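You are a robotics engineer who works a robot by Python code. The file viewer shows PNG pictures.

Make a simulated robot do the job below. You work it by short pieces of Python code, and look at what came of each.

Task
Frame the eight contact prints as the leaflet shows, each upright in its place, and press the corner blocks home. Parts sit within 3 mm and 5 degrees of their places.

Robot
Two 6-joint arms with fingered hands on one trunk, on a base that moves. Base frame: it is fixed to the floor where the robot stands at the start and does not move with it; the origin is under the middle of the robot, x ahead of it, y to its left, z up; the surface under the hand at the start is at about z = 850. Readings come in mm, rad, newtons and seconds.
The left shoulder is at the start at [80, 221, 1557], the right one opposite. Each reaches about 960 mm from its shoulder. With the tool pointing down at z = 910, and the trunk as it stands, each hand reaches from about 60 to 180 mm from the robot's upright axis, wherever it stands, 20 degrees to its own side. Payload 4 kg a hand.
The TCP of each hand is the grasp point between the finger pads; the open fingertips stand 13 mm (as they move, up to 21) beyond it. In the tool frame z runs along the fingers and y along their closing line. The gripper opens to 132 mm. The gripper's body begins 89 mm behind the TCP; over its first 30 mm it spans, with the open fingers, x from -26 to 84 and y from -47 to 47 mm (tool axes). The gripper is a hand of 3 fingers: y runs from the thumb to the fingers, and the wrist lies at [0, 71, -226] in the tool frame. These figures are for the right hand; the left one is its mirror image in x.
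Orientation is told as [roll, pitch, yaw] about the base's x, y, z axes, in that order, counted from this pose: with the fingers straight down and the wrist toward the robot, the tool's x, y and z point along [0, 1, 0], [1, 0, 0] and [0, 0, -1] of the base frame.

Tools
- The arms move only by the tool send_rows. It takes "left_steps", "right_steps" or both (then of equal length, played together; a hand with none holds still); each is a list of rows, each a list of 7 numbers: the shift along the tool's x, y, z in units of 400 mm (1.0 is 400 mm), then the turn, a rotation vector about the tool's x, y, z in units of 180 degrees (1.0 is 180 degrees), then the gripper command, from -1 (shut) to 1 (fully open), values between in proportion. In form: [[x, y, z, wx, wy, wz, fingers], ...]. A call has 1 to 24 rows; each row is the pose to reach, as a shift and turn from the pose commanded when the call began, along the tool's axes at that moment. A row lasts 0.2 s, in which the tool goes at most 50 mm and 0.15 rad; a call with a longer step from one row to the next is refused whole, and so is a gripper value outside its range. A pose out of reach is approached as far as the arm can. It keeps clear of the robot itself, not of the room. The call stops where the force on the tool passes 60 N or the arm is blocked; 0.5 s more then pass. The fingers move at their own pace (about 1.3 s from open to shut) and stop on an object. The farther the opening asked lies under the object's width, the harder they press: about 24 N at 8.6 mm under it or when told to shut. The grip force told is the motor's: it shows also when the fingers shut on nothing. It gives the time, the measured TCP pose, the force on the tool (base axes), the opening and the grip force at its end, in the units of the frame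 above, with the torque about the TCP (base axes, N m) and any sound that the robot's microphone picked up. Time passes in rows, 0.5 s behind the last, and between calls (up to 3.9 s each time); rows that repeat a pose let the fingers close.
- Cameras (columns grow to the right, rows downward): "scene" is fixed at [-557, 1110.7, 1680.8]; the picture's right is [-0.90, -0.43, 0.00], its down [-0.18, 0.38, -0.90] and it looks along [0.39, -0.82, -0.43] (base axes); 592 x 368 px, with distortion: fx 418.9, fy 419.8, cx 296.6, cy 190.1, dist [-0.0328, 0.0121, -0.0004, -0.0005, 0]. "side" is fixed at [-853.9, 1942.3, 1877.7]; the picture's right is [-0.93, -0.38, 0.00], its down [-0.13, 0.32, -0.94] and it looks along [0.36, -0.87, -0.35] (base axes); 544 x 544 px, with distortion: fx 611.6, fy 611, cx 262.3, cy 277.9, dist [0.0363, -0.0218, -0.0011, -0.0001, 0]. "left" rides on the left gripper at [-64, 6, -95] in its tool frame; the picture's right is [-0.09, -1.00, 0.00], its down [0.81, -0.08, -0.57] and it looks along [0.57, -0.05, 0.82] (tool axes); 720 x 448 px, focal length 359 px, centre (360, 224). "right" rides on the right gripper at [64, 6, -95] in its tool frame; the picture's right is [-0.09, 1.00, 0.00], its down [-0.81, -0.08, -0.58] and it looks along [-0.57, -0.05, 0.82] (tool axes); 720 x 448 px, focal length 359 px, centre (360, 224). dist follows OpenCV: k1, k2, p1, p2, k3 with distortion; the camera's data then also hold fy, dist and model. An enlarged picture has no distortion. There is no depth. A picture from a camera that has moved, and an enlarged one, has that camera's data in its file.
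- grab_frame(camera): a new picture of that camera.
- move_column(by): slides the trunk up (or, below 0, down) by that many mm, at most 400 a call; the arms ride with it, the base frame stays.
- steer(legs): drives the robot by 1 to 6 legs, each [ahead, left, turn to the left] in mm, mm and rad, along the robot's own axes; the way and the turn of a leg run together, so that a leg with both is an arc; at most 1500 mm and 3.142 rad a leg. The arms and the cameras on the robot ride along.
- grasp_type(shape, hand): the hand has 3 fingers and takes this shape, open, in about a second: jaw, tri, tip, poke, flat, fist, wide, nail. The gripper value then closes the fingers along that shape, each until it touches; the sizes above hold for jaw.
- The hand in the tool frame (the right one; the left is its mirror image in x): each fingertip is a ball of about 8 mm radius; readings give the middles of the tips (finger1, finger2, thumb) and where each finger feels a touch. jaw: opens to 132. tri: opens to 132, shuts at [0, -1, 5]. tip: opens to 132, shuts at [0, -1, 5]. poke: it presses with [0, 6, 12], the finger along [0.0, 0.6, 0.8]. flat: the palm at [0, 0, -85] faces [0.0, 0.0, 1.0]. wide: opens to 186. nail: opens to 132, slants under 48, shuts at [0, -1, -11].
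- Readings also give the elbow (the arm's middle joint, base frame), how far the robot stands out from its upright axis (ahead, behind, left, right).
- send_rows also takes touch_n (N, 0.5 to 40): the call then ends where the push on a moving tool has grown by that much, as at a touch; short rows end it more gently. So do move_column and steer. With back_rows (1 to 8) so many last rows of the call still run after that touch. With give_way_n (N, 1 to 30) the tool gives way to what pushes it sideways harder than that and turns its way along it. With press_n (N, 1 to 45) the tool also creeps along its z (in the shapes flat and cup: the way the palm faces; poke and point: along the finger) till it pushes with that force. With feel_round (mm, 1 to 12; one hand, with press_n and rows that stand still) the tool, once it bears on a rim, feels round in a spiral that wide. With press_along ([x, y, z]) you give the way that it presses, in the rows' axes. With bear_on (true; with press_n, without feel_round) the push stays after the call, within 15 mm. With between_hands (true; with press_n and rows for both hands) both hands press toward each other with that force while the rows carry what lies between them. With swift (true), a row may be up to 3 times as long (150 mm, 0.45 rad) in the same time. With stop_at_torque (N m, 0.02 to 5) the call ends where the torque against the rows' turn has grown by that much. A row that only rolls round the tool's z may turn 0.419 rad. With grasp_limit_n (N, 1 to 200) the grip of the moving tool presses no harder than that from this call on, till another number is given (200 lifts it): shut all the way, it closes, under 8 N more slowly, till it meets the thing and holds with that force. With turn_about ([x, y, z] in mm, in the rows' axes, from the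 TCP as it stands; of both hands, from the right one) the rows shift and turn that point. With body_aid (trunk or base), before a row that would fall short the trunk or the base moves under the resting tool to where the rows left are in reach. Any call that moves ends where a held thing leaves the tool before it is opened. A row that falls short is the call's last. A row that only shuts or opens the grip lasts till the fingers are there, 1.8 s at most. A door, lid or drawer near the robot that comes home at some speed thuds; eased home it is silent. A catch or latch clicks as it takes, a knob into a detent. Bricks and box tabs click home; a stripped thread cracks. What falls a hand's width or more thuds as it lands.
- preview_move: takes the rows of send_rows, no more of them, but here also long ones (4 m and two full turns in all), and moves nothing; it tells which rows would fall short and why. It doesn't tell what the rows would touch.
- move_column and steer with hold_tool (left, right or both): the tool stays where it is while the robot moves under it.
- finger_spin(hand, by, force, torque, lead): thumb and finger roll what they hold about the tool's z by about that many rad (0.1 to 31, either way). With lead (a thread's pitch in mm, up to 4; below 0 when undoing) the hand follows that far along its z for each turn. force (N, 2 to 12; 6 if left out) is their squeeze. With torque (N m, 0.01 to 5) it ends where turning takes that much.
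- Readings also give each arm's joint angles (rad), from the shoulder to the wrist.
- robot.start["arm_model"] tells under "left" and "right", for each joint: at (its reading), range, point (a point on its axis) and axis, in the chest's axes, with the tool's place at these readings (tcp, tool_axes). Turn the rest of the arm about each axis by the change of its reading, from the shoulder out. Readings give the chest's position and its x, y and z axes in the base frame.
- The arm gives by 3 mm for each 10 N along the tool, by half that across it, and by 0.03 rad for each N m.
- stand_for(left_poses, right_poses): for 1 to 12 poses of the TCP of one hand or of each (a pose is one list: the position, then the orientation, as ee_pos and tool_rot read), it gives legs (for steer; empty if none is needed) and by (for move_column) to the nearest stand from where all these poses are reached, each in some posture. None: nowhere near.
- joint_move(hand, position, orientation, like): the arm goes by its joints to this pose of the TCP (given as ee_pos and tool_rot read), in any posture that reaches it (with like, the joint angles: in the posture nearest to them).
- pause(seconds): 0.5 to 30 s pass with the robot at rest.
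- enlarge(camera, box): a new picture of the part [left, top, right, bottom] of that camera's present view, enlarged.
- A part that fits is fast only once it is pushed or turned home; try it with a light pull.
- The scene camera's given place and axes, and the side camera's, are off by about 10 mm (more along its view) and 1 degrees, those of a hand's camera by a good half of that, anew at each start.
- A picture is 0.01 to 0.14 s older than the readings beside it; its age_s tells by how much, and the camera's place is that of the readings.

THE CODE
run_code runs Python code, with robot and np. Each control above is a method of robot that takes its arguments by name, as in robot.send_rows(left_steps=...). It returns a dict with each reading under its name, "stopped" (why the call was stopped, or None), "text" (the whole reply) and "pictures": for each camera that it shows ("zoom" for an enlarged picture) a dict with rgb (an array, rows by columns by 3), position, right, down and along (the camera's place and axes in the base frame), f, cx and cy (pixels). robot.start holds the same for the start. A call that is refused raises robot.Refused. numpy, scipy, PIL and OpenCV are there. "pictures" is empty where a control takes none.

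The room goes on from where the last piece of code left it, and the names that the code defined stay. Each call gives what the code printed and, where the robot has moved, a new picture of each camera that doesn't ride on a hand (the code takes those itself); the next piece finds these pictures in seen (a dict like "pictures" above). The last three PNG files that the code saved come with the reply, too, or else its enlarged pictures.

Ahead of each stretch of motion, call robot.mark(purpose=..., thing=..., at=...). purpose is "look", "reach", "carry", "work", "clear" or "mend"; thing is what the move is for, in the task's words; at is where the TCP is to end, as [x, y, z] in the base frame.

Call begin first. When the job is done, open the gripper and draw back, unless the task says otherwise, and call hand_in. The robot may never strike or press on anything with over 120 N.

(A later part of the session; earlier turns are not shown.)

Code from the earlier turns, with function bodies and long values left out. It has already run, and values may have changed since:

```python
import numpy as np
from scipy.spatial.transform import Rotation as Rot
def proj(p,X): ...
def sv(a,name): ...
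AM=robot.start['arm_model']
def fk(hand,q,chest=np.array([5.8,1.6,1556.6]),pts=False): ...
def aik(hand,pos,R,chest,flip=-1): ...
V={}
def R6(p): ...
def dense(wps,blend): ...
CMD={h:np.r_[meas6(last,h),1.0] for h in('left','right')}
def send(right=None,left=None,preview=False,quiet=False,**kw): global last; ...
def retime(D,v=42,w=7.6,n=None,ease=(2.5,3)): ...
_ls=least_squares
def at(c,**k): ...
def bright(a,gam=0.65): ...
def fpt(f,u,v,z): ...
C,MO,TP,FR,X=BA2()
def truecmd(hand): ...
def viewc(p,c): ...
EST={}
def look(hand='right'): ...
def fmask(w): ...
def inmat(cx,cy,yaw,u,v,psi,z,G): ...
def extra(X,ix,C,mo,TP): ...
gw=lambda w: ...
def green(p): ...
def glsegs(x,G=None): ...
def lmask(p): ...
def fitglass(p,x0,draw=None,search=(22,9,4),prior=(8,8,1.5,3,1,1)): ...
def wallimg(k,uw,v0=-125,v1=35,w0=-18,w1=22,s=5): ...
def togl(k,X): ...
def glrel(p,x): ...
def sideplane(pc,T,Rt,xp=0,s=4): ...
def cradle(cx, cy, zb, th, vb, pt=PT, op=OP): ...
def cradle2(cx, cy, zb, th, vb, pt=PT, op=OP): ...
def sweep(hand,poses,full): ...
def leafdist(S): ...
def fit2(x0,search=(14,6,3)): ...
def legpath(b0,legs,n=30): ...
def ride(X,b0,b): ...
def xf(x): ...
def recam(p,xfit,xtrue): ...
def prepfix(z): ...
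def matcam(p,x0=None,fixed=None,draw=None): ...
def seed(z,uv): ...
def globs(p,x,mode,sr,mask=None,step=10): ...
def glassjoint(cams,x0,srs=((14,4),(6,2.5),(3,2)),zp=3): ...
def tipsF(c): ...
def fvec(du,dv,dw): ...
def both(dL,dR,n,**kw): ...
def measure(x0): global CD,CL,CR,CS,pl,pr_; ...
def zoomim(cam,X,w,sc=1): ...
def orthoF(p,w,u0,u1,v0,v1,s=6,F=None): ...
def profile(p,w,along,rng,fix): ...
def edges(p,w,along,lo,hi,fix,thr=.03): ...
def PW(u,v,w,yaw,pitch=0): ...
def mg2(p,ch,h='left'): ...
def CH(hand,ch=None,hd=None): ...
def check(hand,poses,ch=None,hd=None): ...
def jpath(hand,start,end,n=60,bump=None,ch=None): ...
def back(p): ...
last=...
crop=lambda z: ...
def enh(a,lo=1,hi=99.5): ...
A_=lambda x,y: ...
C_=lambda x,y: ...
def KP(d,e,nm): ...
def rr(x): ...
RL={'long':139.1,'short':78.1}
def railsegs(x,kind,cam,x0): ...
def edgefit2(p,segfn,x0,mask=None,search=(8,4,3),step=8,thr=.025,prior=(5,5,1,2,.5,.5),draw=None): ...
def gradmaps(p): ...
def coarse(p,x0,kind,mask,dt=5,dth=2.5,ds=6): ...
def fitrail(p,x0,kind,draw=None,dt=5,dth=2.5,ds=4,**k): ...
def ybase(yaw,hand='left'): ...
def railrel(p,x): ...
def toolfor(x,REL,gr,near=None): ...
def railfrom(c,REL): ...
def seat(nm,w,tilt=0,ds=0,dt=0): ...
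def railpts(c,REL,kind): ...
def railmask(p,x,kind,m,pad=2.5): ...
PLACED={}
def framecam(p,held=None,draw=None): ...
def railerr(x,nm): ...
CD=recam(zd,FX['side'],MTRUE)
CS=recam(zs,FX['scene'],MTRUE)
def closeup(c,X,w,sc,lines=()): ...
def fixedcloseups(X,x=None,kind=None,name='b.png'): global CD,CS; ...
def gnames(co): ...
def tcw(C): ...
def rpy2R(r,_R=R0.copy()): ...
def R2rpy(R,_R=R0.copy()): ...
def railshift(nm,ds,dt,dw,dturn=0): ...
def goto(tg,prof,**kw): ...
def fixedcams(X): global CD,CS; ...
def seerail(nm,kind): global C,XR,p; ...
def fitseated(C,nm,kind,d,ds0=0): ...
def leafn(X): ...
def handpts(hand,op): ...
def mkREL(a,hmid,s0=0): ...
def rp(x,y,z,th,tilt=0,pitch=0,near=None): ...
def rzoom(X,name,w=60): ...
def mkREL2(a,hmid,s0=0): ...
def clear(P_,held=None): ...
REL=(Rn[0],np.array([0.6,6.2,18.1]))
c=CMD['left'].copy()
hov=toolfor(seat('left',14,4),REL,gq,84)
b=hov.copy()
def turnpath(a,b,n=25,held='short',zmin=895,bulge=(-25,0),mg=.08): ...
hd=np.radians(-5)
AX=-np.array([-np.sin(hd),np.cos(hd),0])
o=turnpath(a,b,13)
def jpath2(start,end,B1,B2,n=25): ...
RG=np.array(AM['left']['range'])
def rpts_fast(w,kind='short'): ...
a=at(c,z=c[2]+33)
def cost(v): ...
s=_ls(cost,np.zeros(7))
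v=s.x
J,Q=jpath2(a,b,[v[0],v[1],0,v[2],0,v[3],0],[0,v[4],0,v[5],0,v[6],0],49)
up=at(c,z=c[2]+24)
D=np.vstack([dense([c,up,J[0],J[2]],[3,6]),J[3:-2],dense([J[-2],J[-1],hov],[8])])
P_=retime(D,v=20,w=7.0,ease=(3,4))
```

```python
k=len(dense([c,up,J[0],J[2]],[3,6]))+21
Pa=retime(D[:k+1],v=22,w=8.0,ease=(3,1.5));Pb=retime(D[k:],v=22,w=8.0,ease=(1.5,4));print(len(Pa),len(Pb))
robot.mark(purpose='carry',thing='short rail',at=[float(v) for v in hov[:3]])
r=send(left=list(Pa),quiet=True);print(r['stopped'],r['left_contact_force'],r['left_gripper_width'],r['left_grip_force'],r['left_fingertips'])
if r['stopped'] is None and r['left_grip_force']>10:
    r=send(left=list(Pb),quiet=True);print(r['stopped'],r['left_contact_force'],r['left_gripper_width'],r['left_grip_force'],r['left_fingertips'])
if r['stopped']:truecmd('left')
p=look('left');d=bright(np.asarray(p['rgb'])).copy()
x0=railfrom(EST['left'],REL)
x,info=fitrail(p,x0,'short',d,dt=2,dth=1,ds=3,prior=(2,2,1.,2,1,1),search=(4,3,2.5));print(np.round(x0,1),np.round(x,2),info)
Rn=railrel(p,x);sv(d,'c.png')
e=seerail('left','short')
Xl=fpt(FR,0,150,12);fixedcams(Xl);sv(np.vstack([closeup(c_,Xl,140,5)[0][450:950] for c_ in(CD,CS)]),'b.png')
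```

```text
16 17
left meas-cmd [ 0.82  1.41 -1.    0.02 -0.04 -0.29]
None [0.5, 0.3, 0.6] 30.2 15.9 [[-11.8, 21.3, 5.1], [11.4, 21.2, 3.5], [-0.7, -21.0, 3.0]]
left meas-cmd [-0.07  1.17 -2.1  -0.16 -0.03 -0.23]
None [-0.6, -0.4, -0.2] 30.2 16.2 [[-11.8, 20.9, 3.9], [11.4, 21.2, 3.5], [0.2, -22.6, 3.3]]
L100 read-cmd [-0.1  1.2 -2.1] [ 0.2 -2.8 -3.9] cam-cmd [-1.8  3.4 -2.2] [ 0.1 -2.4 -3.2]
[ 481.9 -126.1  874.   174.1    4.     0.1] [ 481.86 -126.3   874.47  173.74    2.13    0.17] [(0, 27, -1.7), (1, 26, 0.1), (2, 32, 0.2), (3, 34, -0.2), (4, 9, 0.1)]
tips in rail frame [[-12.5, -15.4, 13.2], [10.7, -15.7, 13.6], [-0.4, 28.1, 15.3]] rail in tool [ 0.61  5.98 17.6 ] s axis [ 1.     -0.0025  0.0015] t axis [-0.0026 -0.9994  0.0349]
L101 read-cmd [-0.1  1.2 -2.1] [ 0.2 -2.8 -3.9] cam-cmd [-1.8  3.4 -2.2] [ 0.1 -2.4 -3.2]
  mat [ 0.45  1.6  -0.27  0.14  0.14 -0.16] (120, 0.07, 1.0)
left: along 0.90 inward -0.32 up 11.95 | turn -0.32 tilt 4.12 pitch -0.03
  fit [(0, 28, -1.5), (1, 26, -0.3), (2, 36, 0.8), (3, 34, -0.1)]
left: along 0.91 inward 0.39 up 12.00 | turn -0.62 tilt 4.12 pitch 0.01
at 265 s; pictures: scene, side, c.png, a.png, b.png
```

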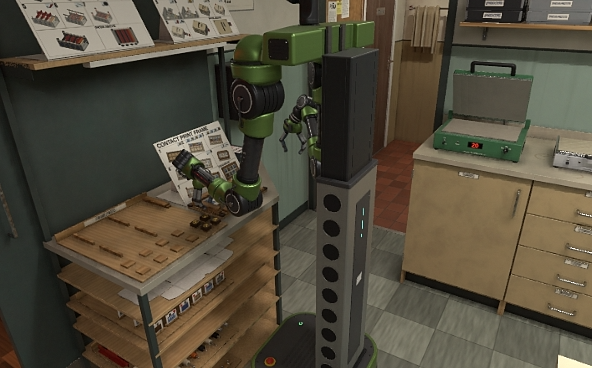

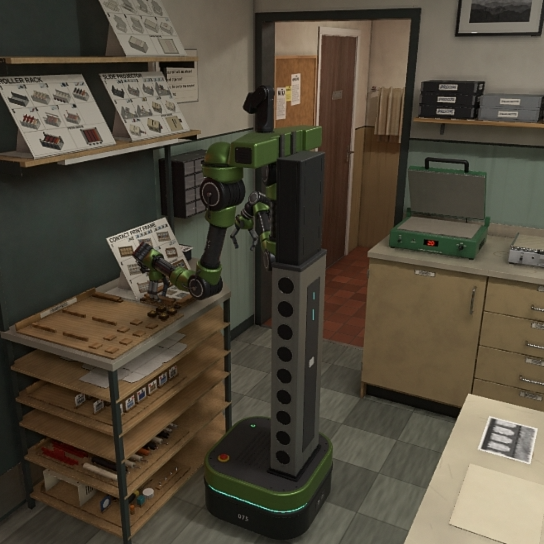

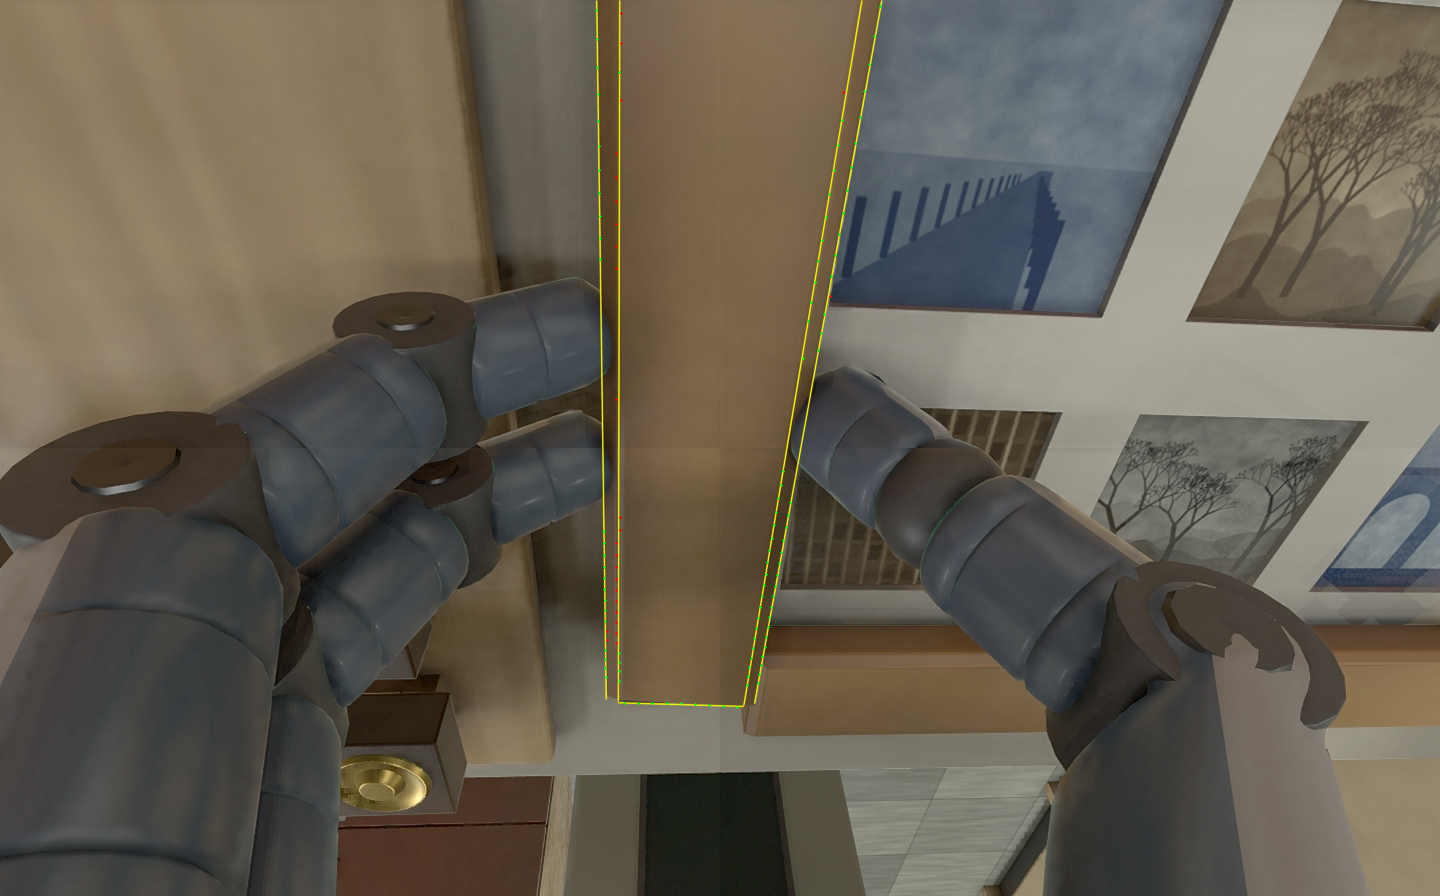

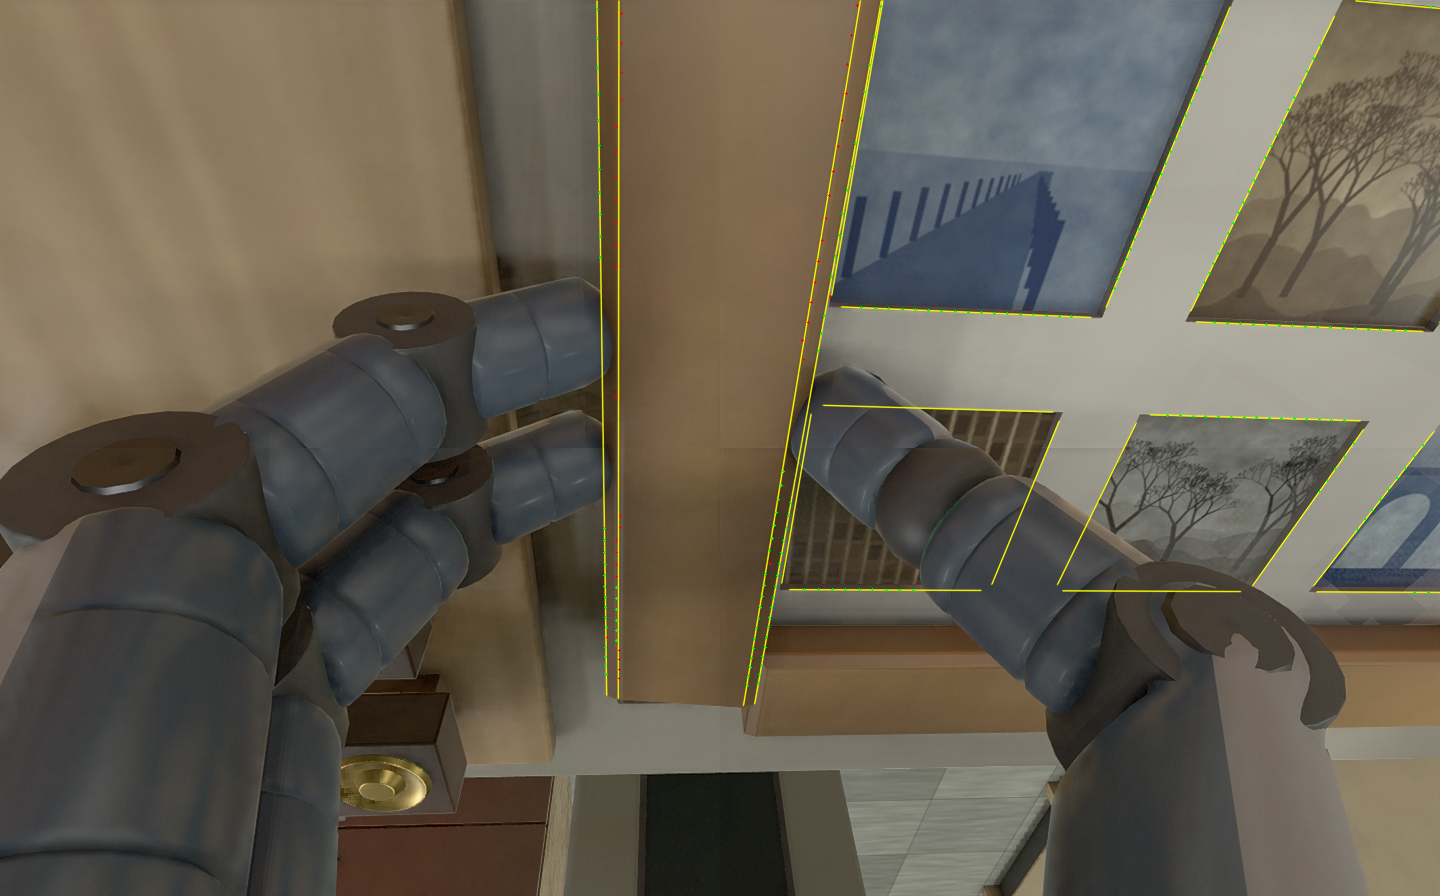

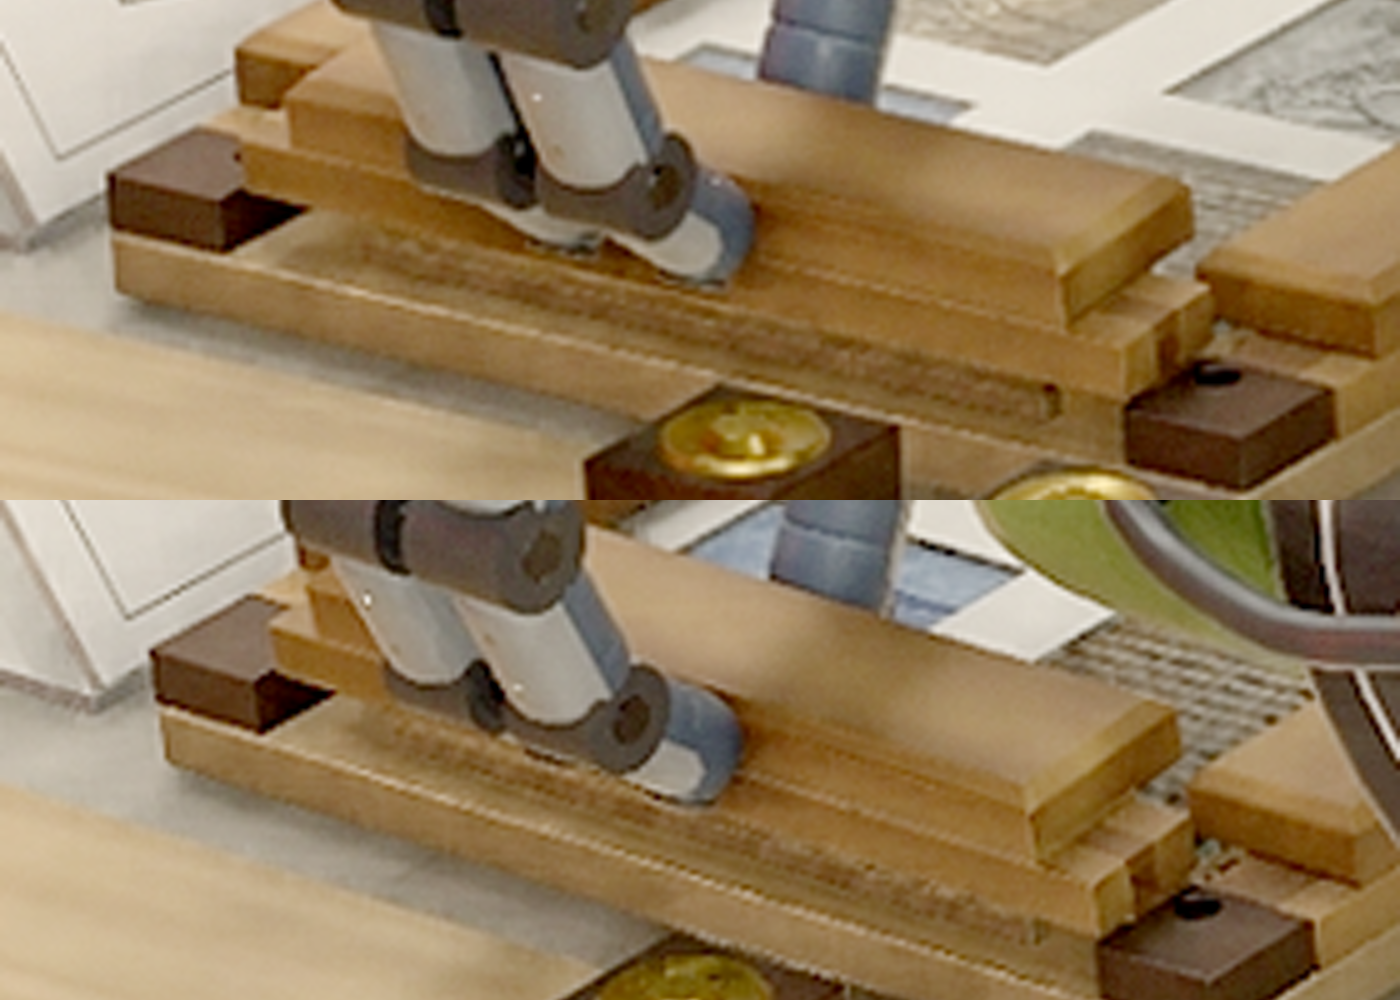

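```python
def endviews(pts,name,w=22,sc=16):
    rows=[]
    for X in pts:
        fixedcams(X);rows.append(np.hstack([closeup(c_,X,w,sc)[0] for c_ in(CD,CS)]))
    sv(np.vstack(rows),name)
endviews([fpt(FR,78,158,10)],'a.png');endviews([fpt(FR,-78,158,10)],'b.png')
for X in(fpt(FR,78,158,10),fpt(FR,-78,158,10)):
    fixedcams(X)
    for c_ in(CD,CS):
        print([np.round((proj(c_,X+dv)-proj(c_,X))[0]*16,1).tolist() for dv in(fpt(FR,1,0,0)-fpt(FR,0,0,0),fpt(FR,0,1,0)-fpt(FR,0,0,0),np.array([0,0,1.]))])
```

```text
[[-17.8, -4.1], [-14.2, 7.4], [-1.4, -20.7]]
[[-16.9, -5.1], [-16.2, 8.8], [-2.5, -20.4]]
[[-18.7, -4.3], [-13.7, 7.8], [-1.1, -21.2]]
[[-18.4, -5.6], [-15.7, 9.6], [-2.0, -21.1]]
at 265 s; pictures: a.png, b.png
```

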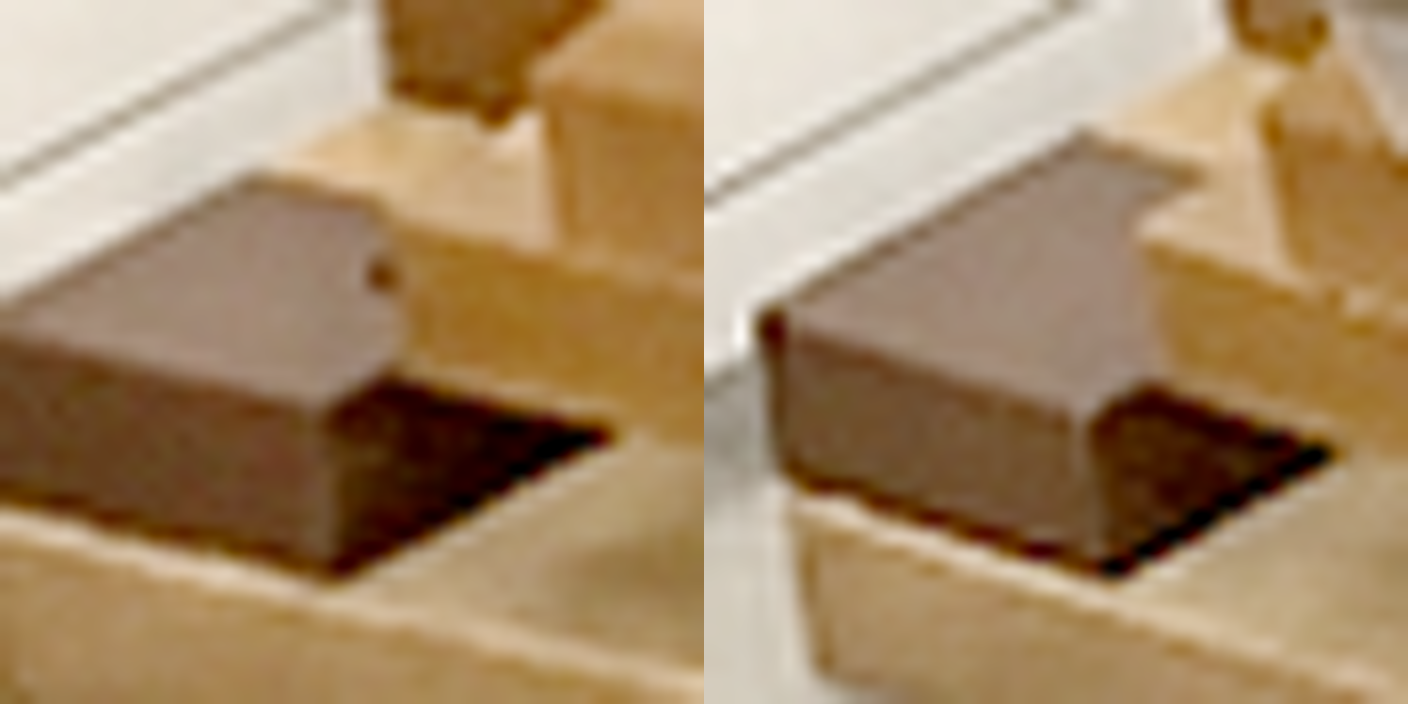

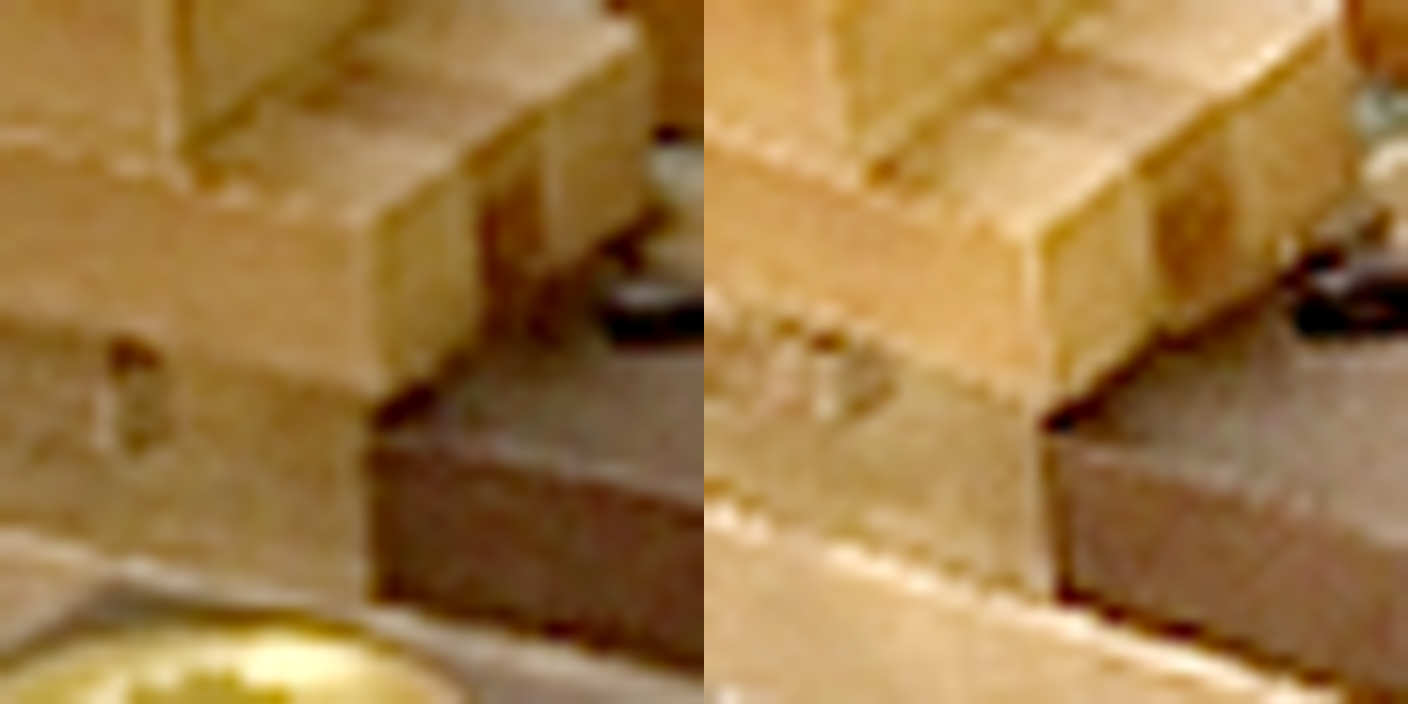

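```python
REL=(Rn[0],np.array([1.6,Rn[1][1],Rn[1][2]]))
t1=railshift('left',-2.0,-0.2,0,0.5);t2=railshift('left',-2.0,-0.2,-9.5,0.5)
r=send(left=[t1,t1]+[t1+(t2-t1)*s_ for s_ in(.2,.42,.62,.78,.9,1)],touch_n=3.5,quiet=True);print(r['stopped'],r['left_contact_force'],r['left_wrist_torque'],r['left_gripper_width'])
if r['stopped']:truecmd('left')
e=seerail('left','short')
Xl=fpt(FR,0,150,12);fixedcams(Xl);sv(np.vstack([closeup(c_,Xl,140,5)[0][450:950] for c_ in(CD,CS)]),'b.png')
```

```text
left meas-cmd [ 0.02 -0.13 -0.2  -0.04 -0.14 -0.16]
None [-1.2, 0.9, 0.2] [0.0, 0.0, -0.01] 30.2
L102 read-cmd [ 0.  -0.1 -0.2] [ 2.4 -1.  -2.8] cam-cmd [-1.7  2.2 -0.3] [ 0.7  1.5 -0.8]
  mat [-0.35  0.54  0.95  0.2   0.18 -0.22] (130, 0.16, 1.0)
left: along -1.06 inward -0.37 up 3.37 | turn -0.13 tilt 2.26 pitch -0.21
  fit [(0, 27, -1.8), (1, 25, 0.1), (2, 33, 0.3), (3, 36, -0.2)]
left: along -1.06 inward -0.38 up 3.37 | turn -0.06 tilt 2.26 pitch 0.33
at 267 s; pictures: scene, side, a.png, b.png
```

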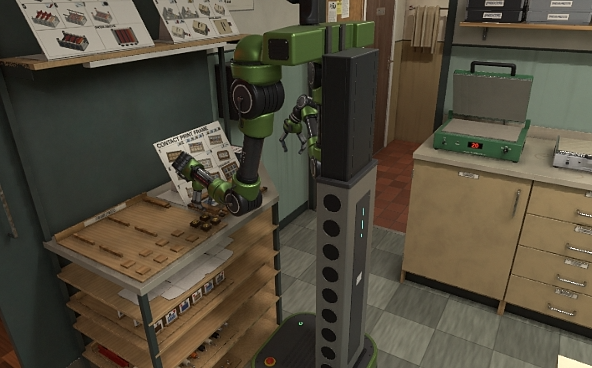

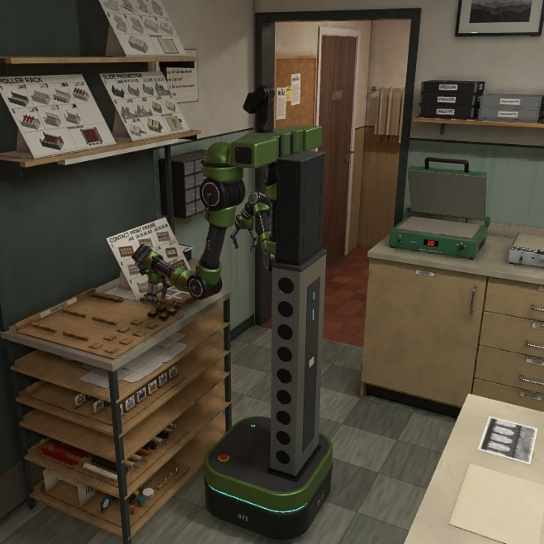

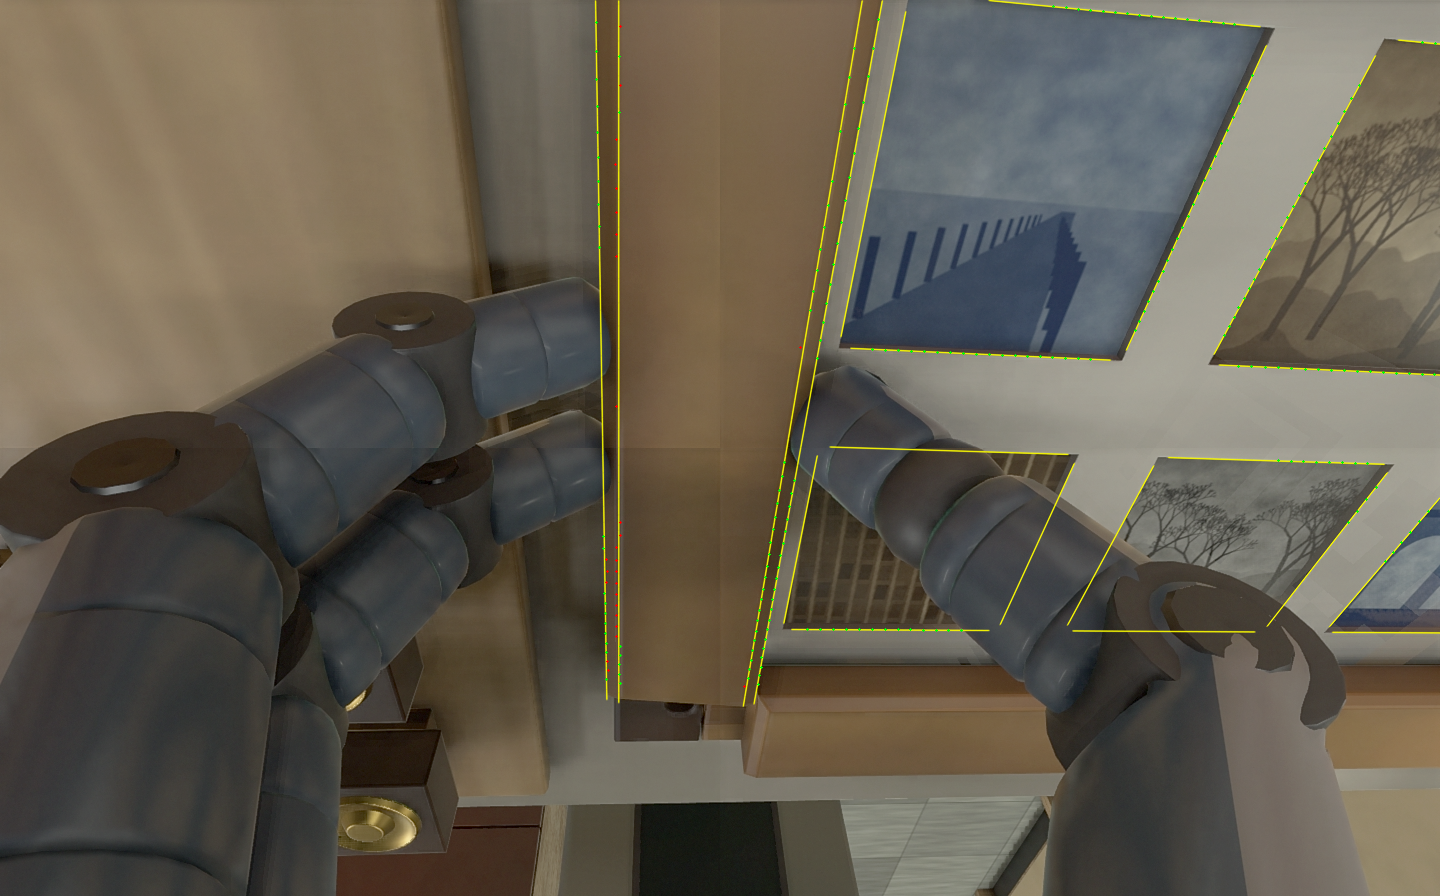

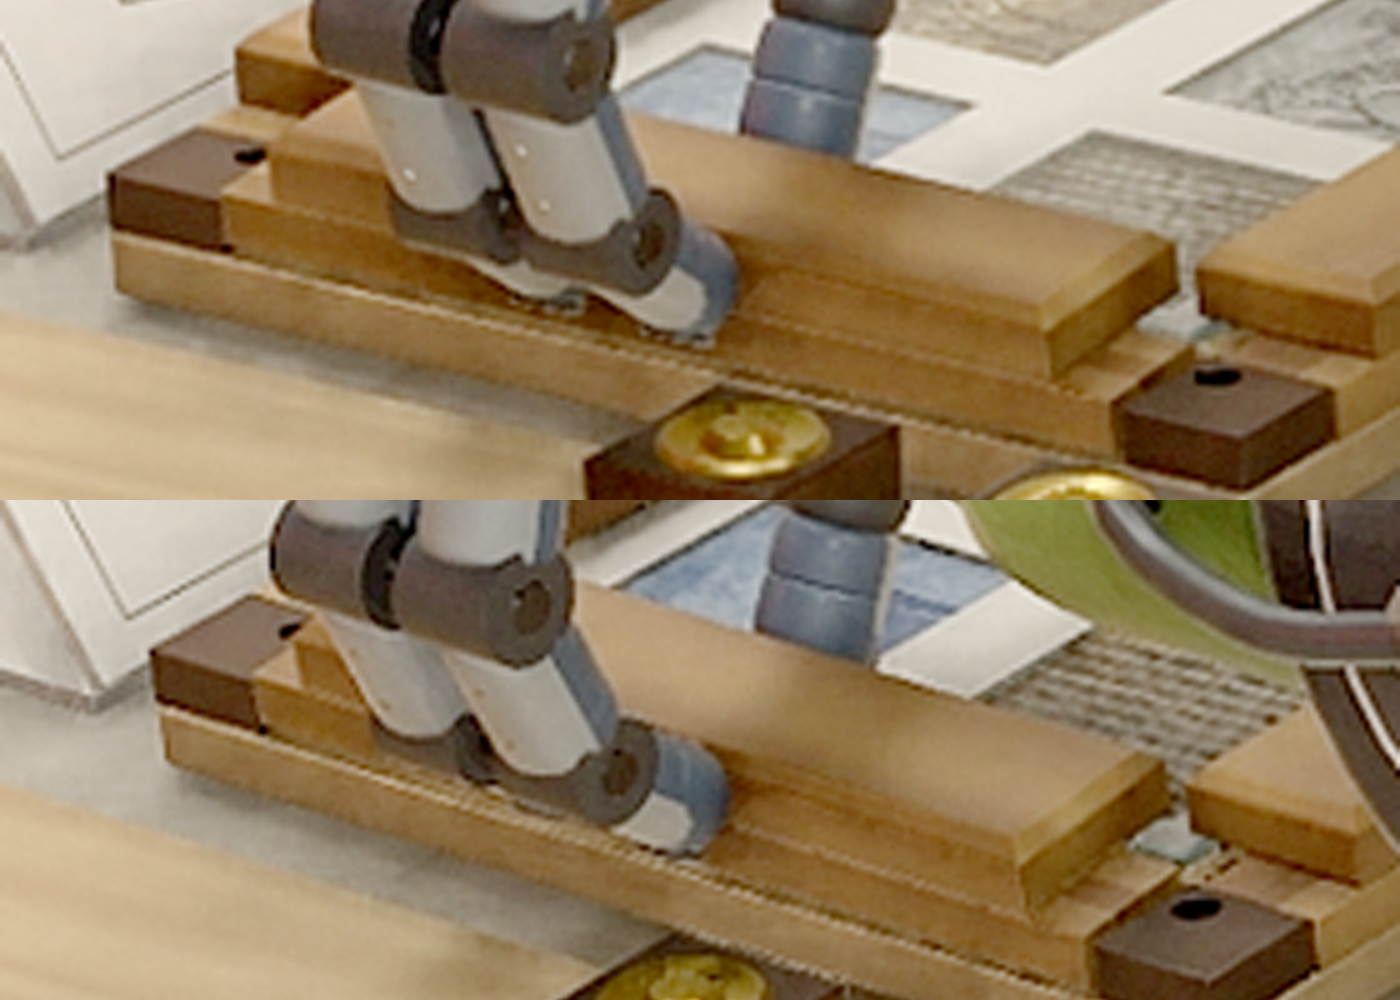

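```python
t1=railshift('left',0.6,0.2,-1.0,0)
r=send(left=[t1,at(t1,g=gw(41))],quiet=True);print(r['stopped'],r['left_contact_force'],r['left_wrist_torque'],r['left_gripper_width'])
if r['stopped']:truecmd('left')
p=look('left');d=bright(np.asarray(p['rgb'])).copy()
C=framecam(p,(seat('left',1),'short'),d);e,xs=fitseated(C,'left','short',d);sv(d,'a.png')
fixedcams(Xl);sv(np.vstack([closeup(c_,Xl,140,5)[0][450:950] for c_ in(CD,CS)]),'b.png')
```

```text
left meas-cmd [ 0.24 -0.19  0.3  -0.16 -0.03 -0.16]
None [-0.2, -0.3, 0.2] [-0.01, -0.01, -0.02] 40.2
L103 read-cmd [ 0.2 -0.2  0.3] [ 0.2 -2.8 -2.6] cam-cmd [-1.4  2.1  0.2] [ 0.4  0.2 -0.8]
  mat [-0.37  0.54  1.08  0.22  0.14 -0.24] (127, 0.16, 1.0)
  free [(0, 41, -1.3), (1, 41, 0.5), (2, 41, 0.6), (3, 42, 0.0), (4, 7, 0.0)]
left: along -1.80 inward -0.61 up 0.88 | turn -0.02 tilt 0.00 pitch -0.00
  flat [(0, 37, -2.1), (1, 40, -0.4), (2, 42, 0.6), (3, 43, 0.7), (4, 8, 0.1)]
left: along -0.50 inward -0.52 up 0.00 | turn 0.05 tilt 0.00 pitch 0.00
at 269 s; pictures: scene, side, a.png, b.png
```

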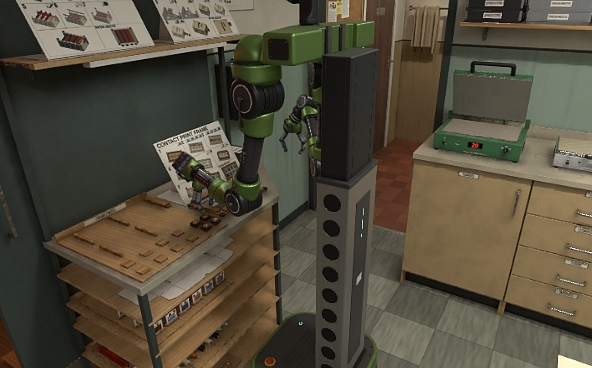

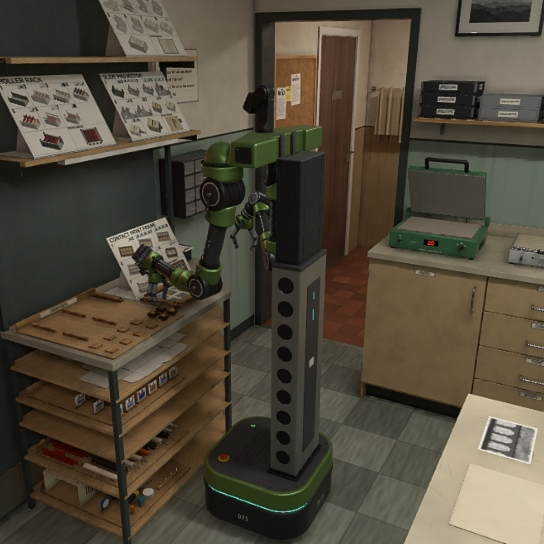

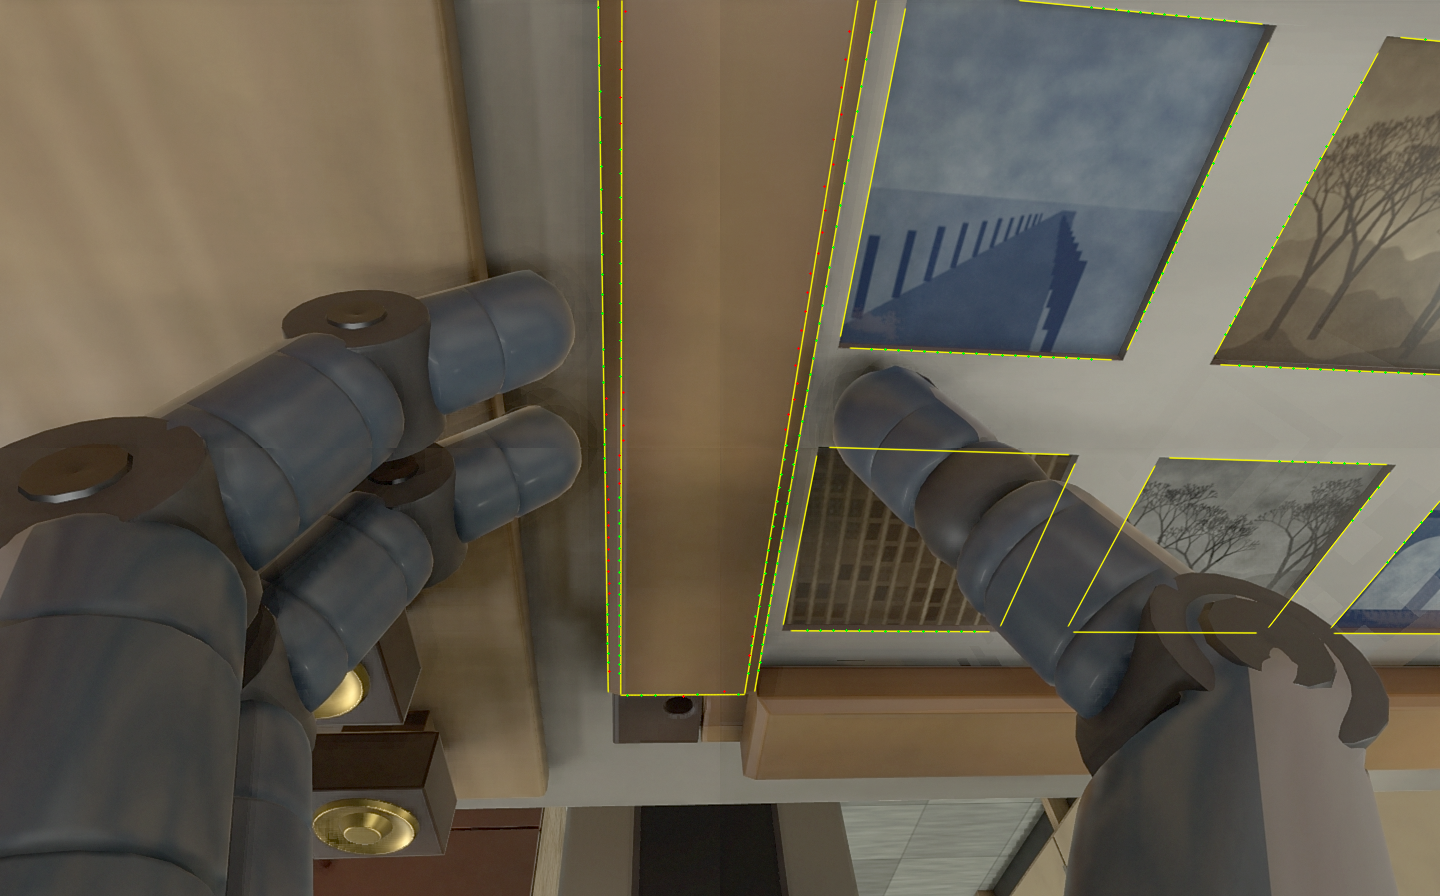

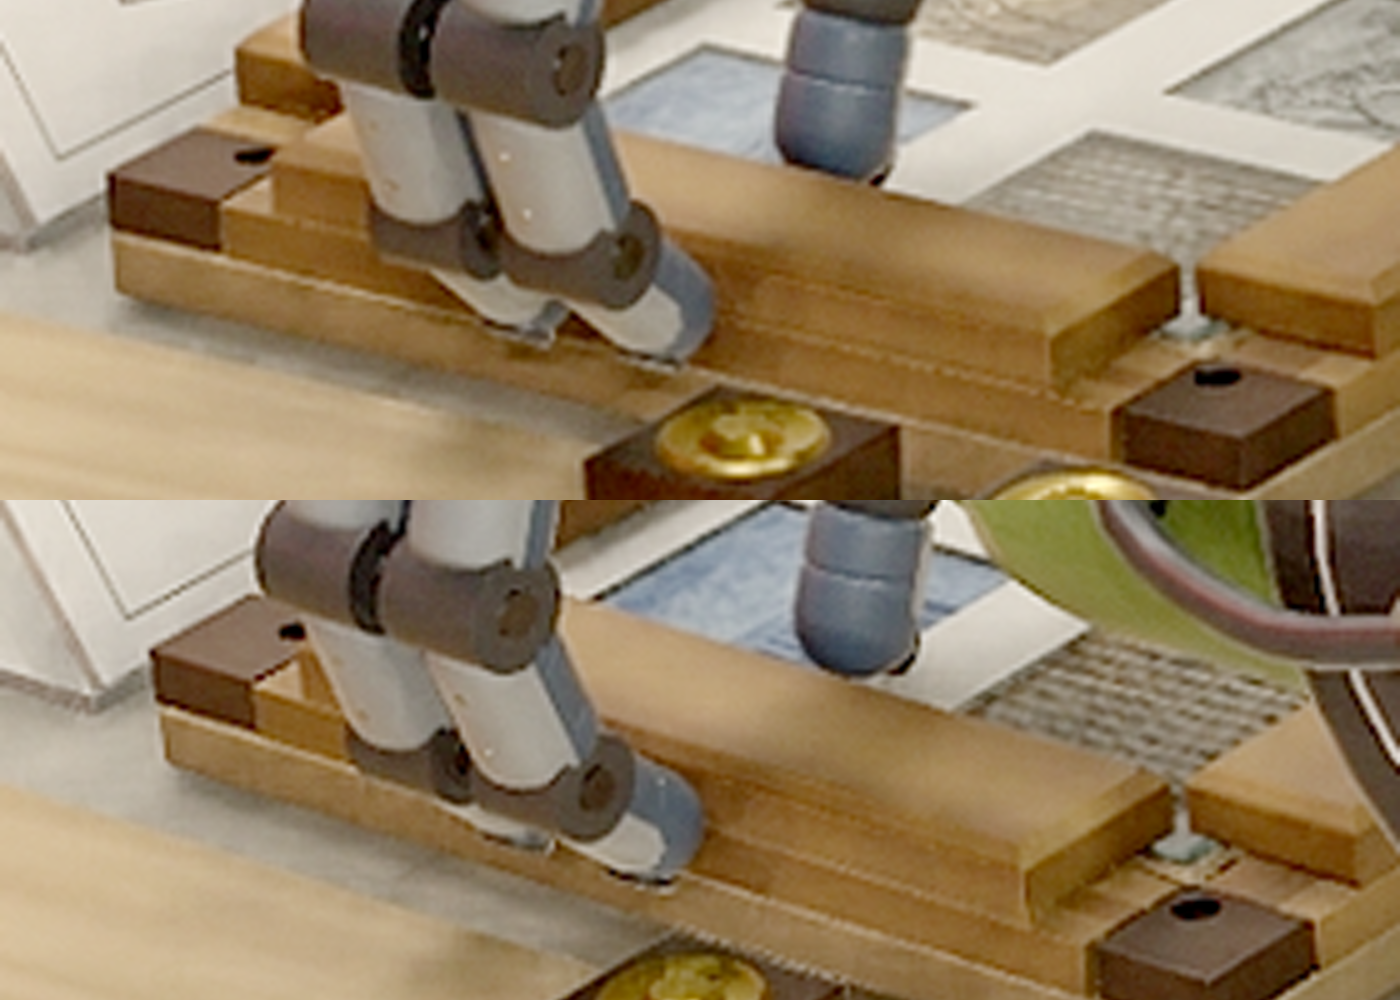

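```python
PLACED['left']=(xs,'short')
S2=np.array([726.9,-94.8,860.5,-5.1,0,0])
pp=viewc(V['L99'],V['L99']['est']);d=bright(np.asarray(pp['rgb'])).copy()
x,info=fitrail(pp,S2,'short',d,dt=3,dth=1.5,ds=3,prior=(3,3,.3,2,.2,.1),search=(4,3,2.5));print(np.round(x,2),info);S2=x;S2[4:]=0
sv(d,'a.png')
print(last['chest position'])
for s0 in(0,-10,-20,-30):
    RW=mkREL(0,14.3,s0);g2=toolfor(S2,RW,gw(44),85);pr_=toolfor(seat('right',2,4),RW,gw(15),84)
    print(s0,np.round(g2[:6],1),clear([g2,at(g2,z=g2[2]+25)]),np.round(pr_[:6],1),clear([pr_]))
    for z in(1429,1400,1380,1355):
        ch=[last['chest position'][0],last['chest position'][1],z];print('  ',z,check('left',[g2,at(g2,z=g2[2]+25),pr_,at(pr_,z=pr_[2]+25)],ch))
RW=mkREL(0,14.3,0);g2=toolfor(S2,RW,gw(44),85)
c=CMD['left'].copy()
send(left=[at(c,z=910),at(g2,z=910),g2],preview=True)
```

```text
[725.8  -94.77 859.77  -4.11  -0.    -0.04] [(0, 14, -0.3), (1, 16, 0.1), (2, 7, 0.6), (3, 12, -0.4), (5, 3, 1.4), (6, 10, -0.2)]
[-24.5, -133.1, 1427.8]
0 [726.2 -89.3 878.4   0.    0.   85.9] [(19, 863), (13, 888)] [ 452.9 -423.7  882.8   -0.    -4.    84.2] [(86, 867)]
   1429 -0.46/None -0.36/None 0.79/0.92 0.75/1.01
   1400 -0.34/None -0.24/None 0.74/1.02 0.71/1.09
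   1380 -0.26/None 0.36/0.39 0.71/1.08 0.67/1.14
   1355 0.36/0.39 0.51/0.57 0.67/1.14 0.61/1.2
-10 [716.2 -88.6 878.4   0.    0.   85.9] [(14, 863), (15, 888)] [ 443.  -422.7  882.8   -0.    -4.    84.2] [(95, 867)]
   1429 -0.37/None -0.27/None 0.77/0.97 0.73/1.05
   1400 -0.25/None 0.41/0.45 0.72/1.07 0.69/1.13
   1380 0.36/0.39 0.54/0.58 0.7/1.12 0.66/1.18
   1355 0.54/0.58 0.46/0.69 0.66/1.18 0.6/1.24
-20 [706.2 -87.9 878.4   0.    0.   85.9] [(13, 863), (20, 888)] [ 433.  -421.7  882.8   -0.    -4.    84.2] [(103, 867)]
   1429 -0.28/None 0.34/0.38 0.74/1.02 0.71/1.1
   1400 0.39/0.43 0.55/0.61 0.7/1.11 0.67/1.17
   1380 0.55/0.58 0.49/0.7 0.68/1.16 0.65/1.22
   1355 0.49/0.7 0.43/0.79 0.65/1.22 0.59/1.27
-30 [696.3 -87.2 878.4   0.    0.   85.9] [(17, 863), (25, 888)] [ 423.1 -420.7  882.8   -0.    -4.    84.2] [(112, 867)]
   1429 0.26/0.29 0.54/0.57 0.72/1.06 0.69/1.14
   1400 0.56/0.6 0.51/0.72 0.68/1.15 0.65/1.21
   1380 0.52/0.7 0.46/0.8 0.66/1.2 0.63/1.26
   1355 0.46/0.8 0.4/0.88 0.63/1.26 0.58/1.31
left hand would fall short: row 2, 3 (row 2: the arm is stretched; short by 10.0 mm and 0.0 rad; the last pose is in reach with the trunk moved by -50.0 mm; with body_aid the robot looks for a place from which the rows are in reach)
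left fingertips at the last pose, as now bent (base frame): [[740.0, -62.0, 873.0], [716.0, -61.0, 873.0], [724.0, -118.0, 874.0]]
at 269 s; pictures: scene, side, a.png
```

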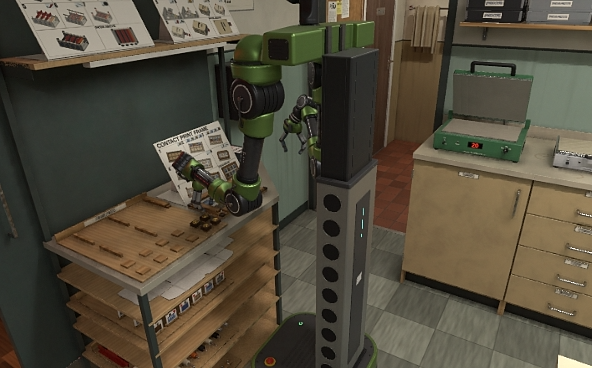

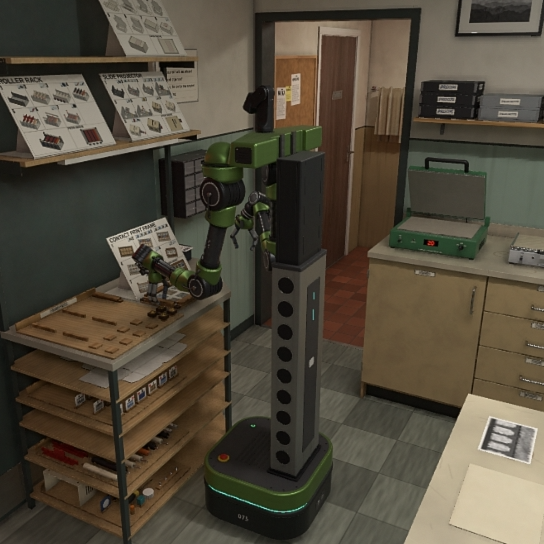

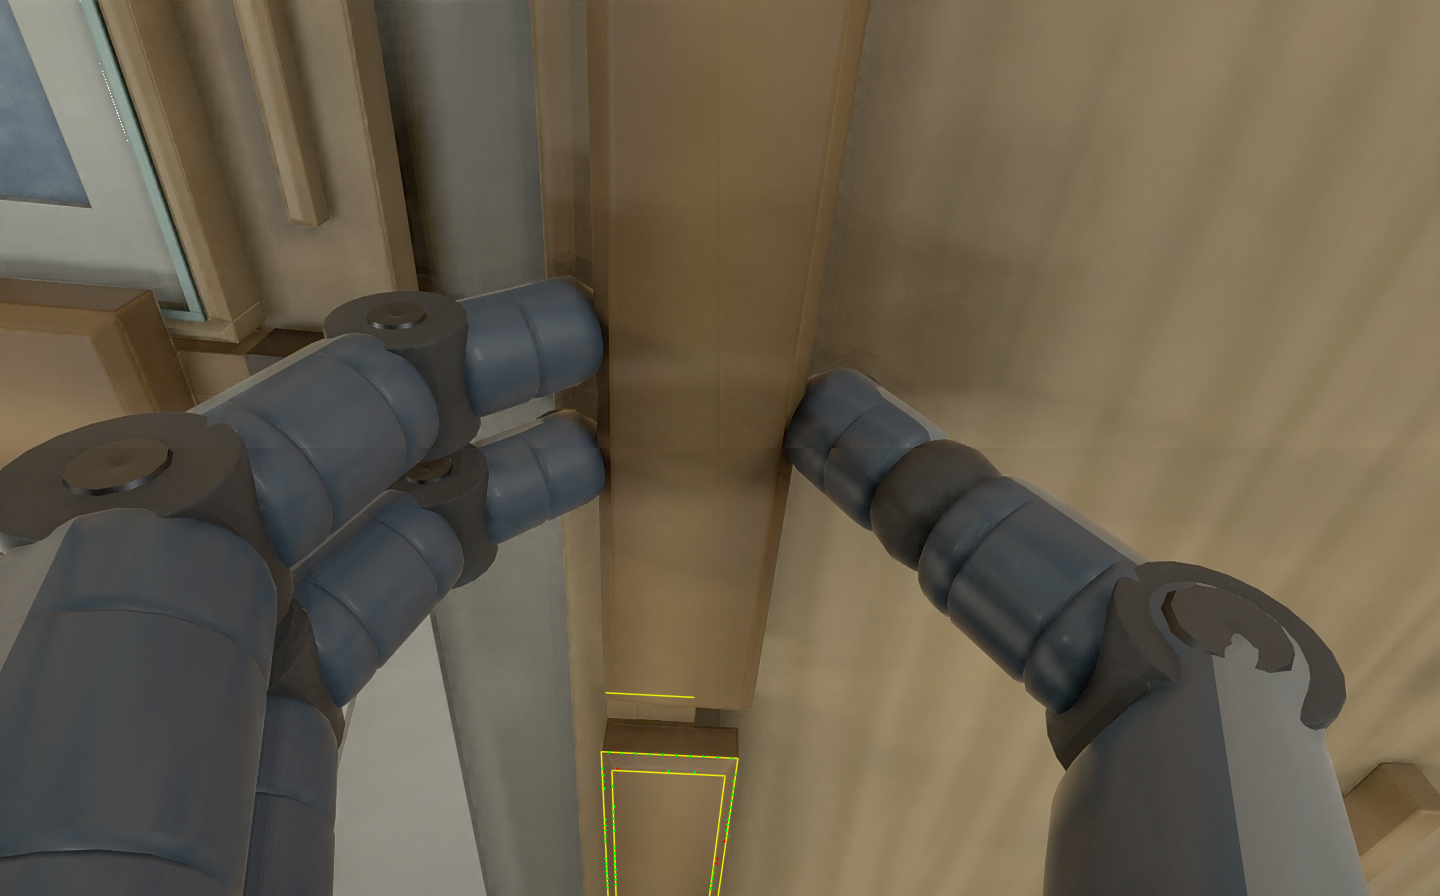

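```python
S2=np.array([726.0,-95.2,860.3,-4.9,0,0])
def handdense(op):
    y=op/2+8;k=46+op*.25;P=list(handpts('left',op))
    for a_,b_ in(((0,-y-6,8),(0,-k-6,-42)),((0,-k-6,-42),(0,-47,-95))):
        for t in np.linspace(0,1,6):
            for dx in(-9,9):P.append(np.array(a_)+(np.array(b_)-a_)*t+[dx,0,0])
    for zz in(-90,-105,-120,-135):
        for an in np.radians(np.arange(0,360,20)):P.append([45*np.cos(an),47*np.sin(an),zz])
    for zz,yy in((-160,15),(-190,40)):
        for an in np.radians(np.arange(0,360,30)):P.append([38*np.cos(an),yy+38*np.sin(an),zz])
    return np.array(P,float)
def clear(P_,held=None):
    out=[]
    for q in P_:
        hp=q[:3]+handdense(max((q[6]+1)*93,29))@R6(q).T;a=leafdist(hp).min()
        if held:
            rp_=railpts(q,REL,held);out.append((round(a),round(leafdist(rp_).min()),round(rp_[:,2].min())))
        else:out.append((round(a),round(hp[:,2].min())))
    return out
def mkREL3(a,phi,hmid,s0):
    Rr,_=mkREL(a,hmid,s0);Rr=Rot.from_euler('y',phi,degrees=True).as_matrix()@Rr
    return Rr,np.array([0,-0.1,4.3])-Rr@[s0,5.35,hmid]
for phi in(-3,3):
    RW=mkREL3(2.5,phi,14.0,-23);g2=toolfor(S2,RW,gw(42),85);print(phi,np.round(g2,1),clear([g2,at(g2,z=g2[2]+25)]),check('left',[g2]))
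```

```text
-3 [703.8 -88.  878.6   3.   -2.5  85.1  -0.5] [(8, 863), (9, 888)] -0.36/None
3 [703.3 -88.  878.6  -3.   -2.5  85.1  -0.5] [(8, 863), (9, 888)] 0.41/0.45
at 269 s; pictures: none, as the robot has not moved
```

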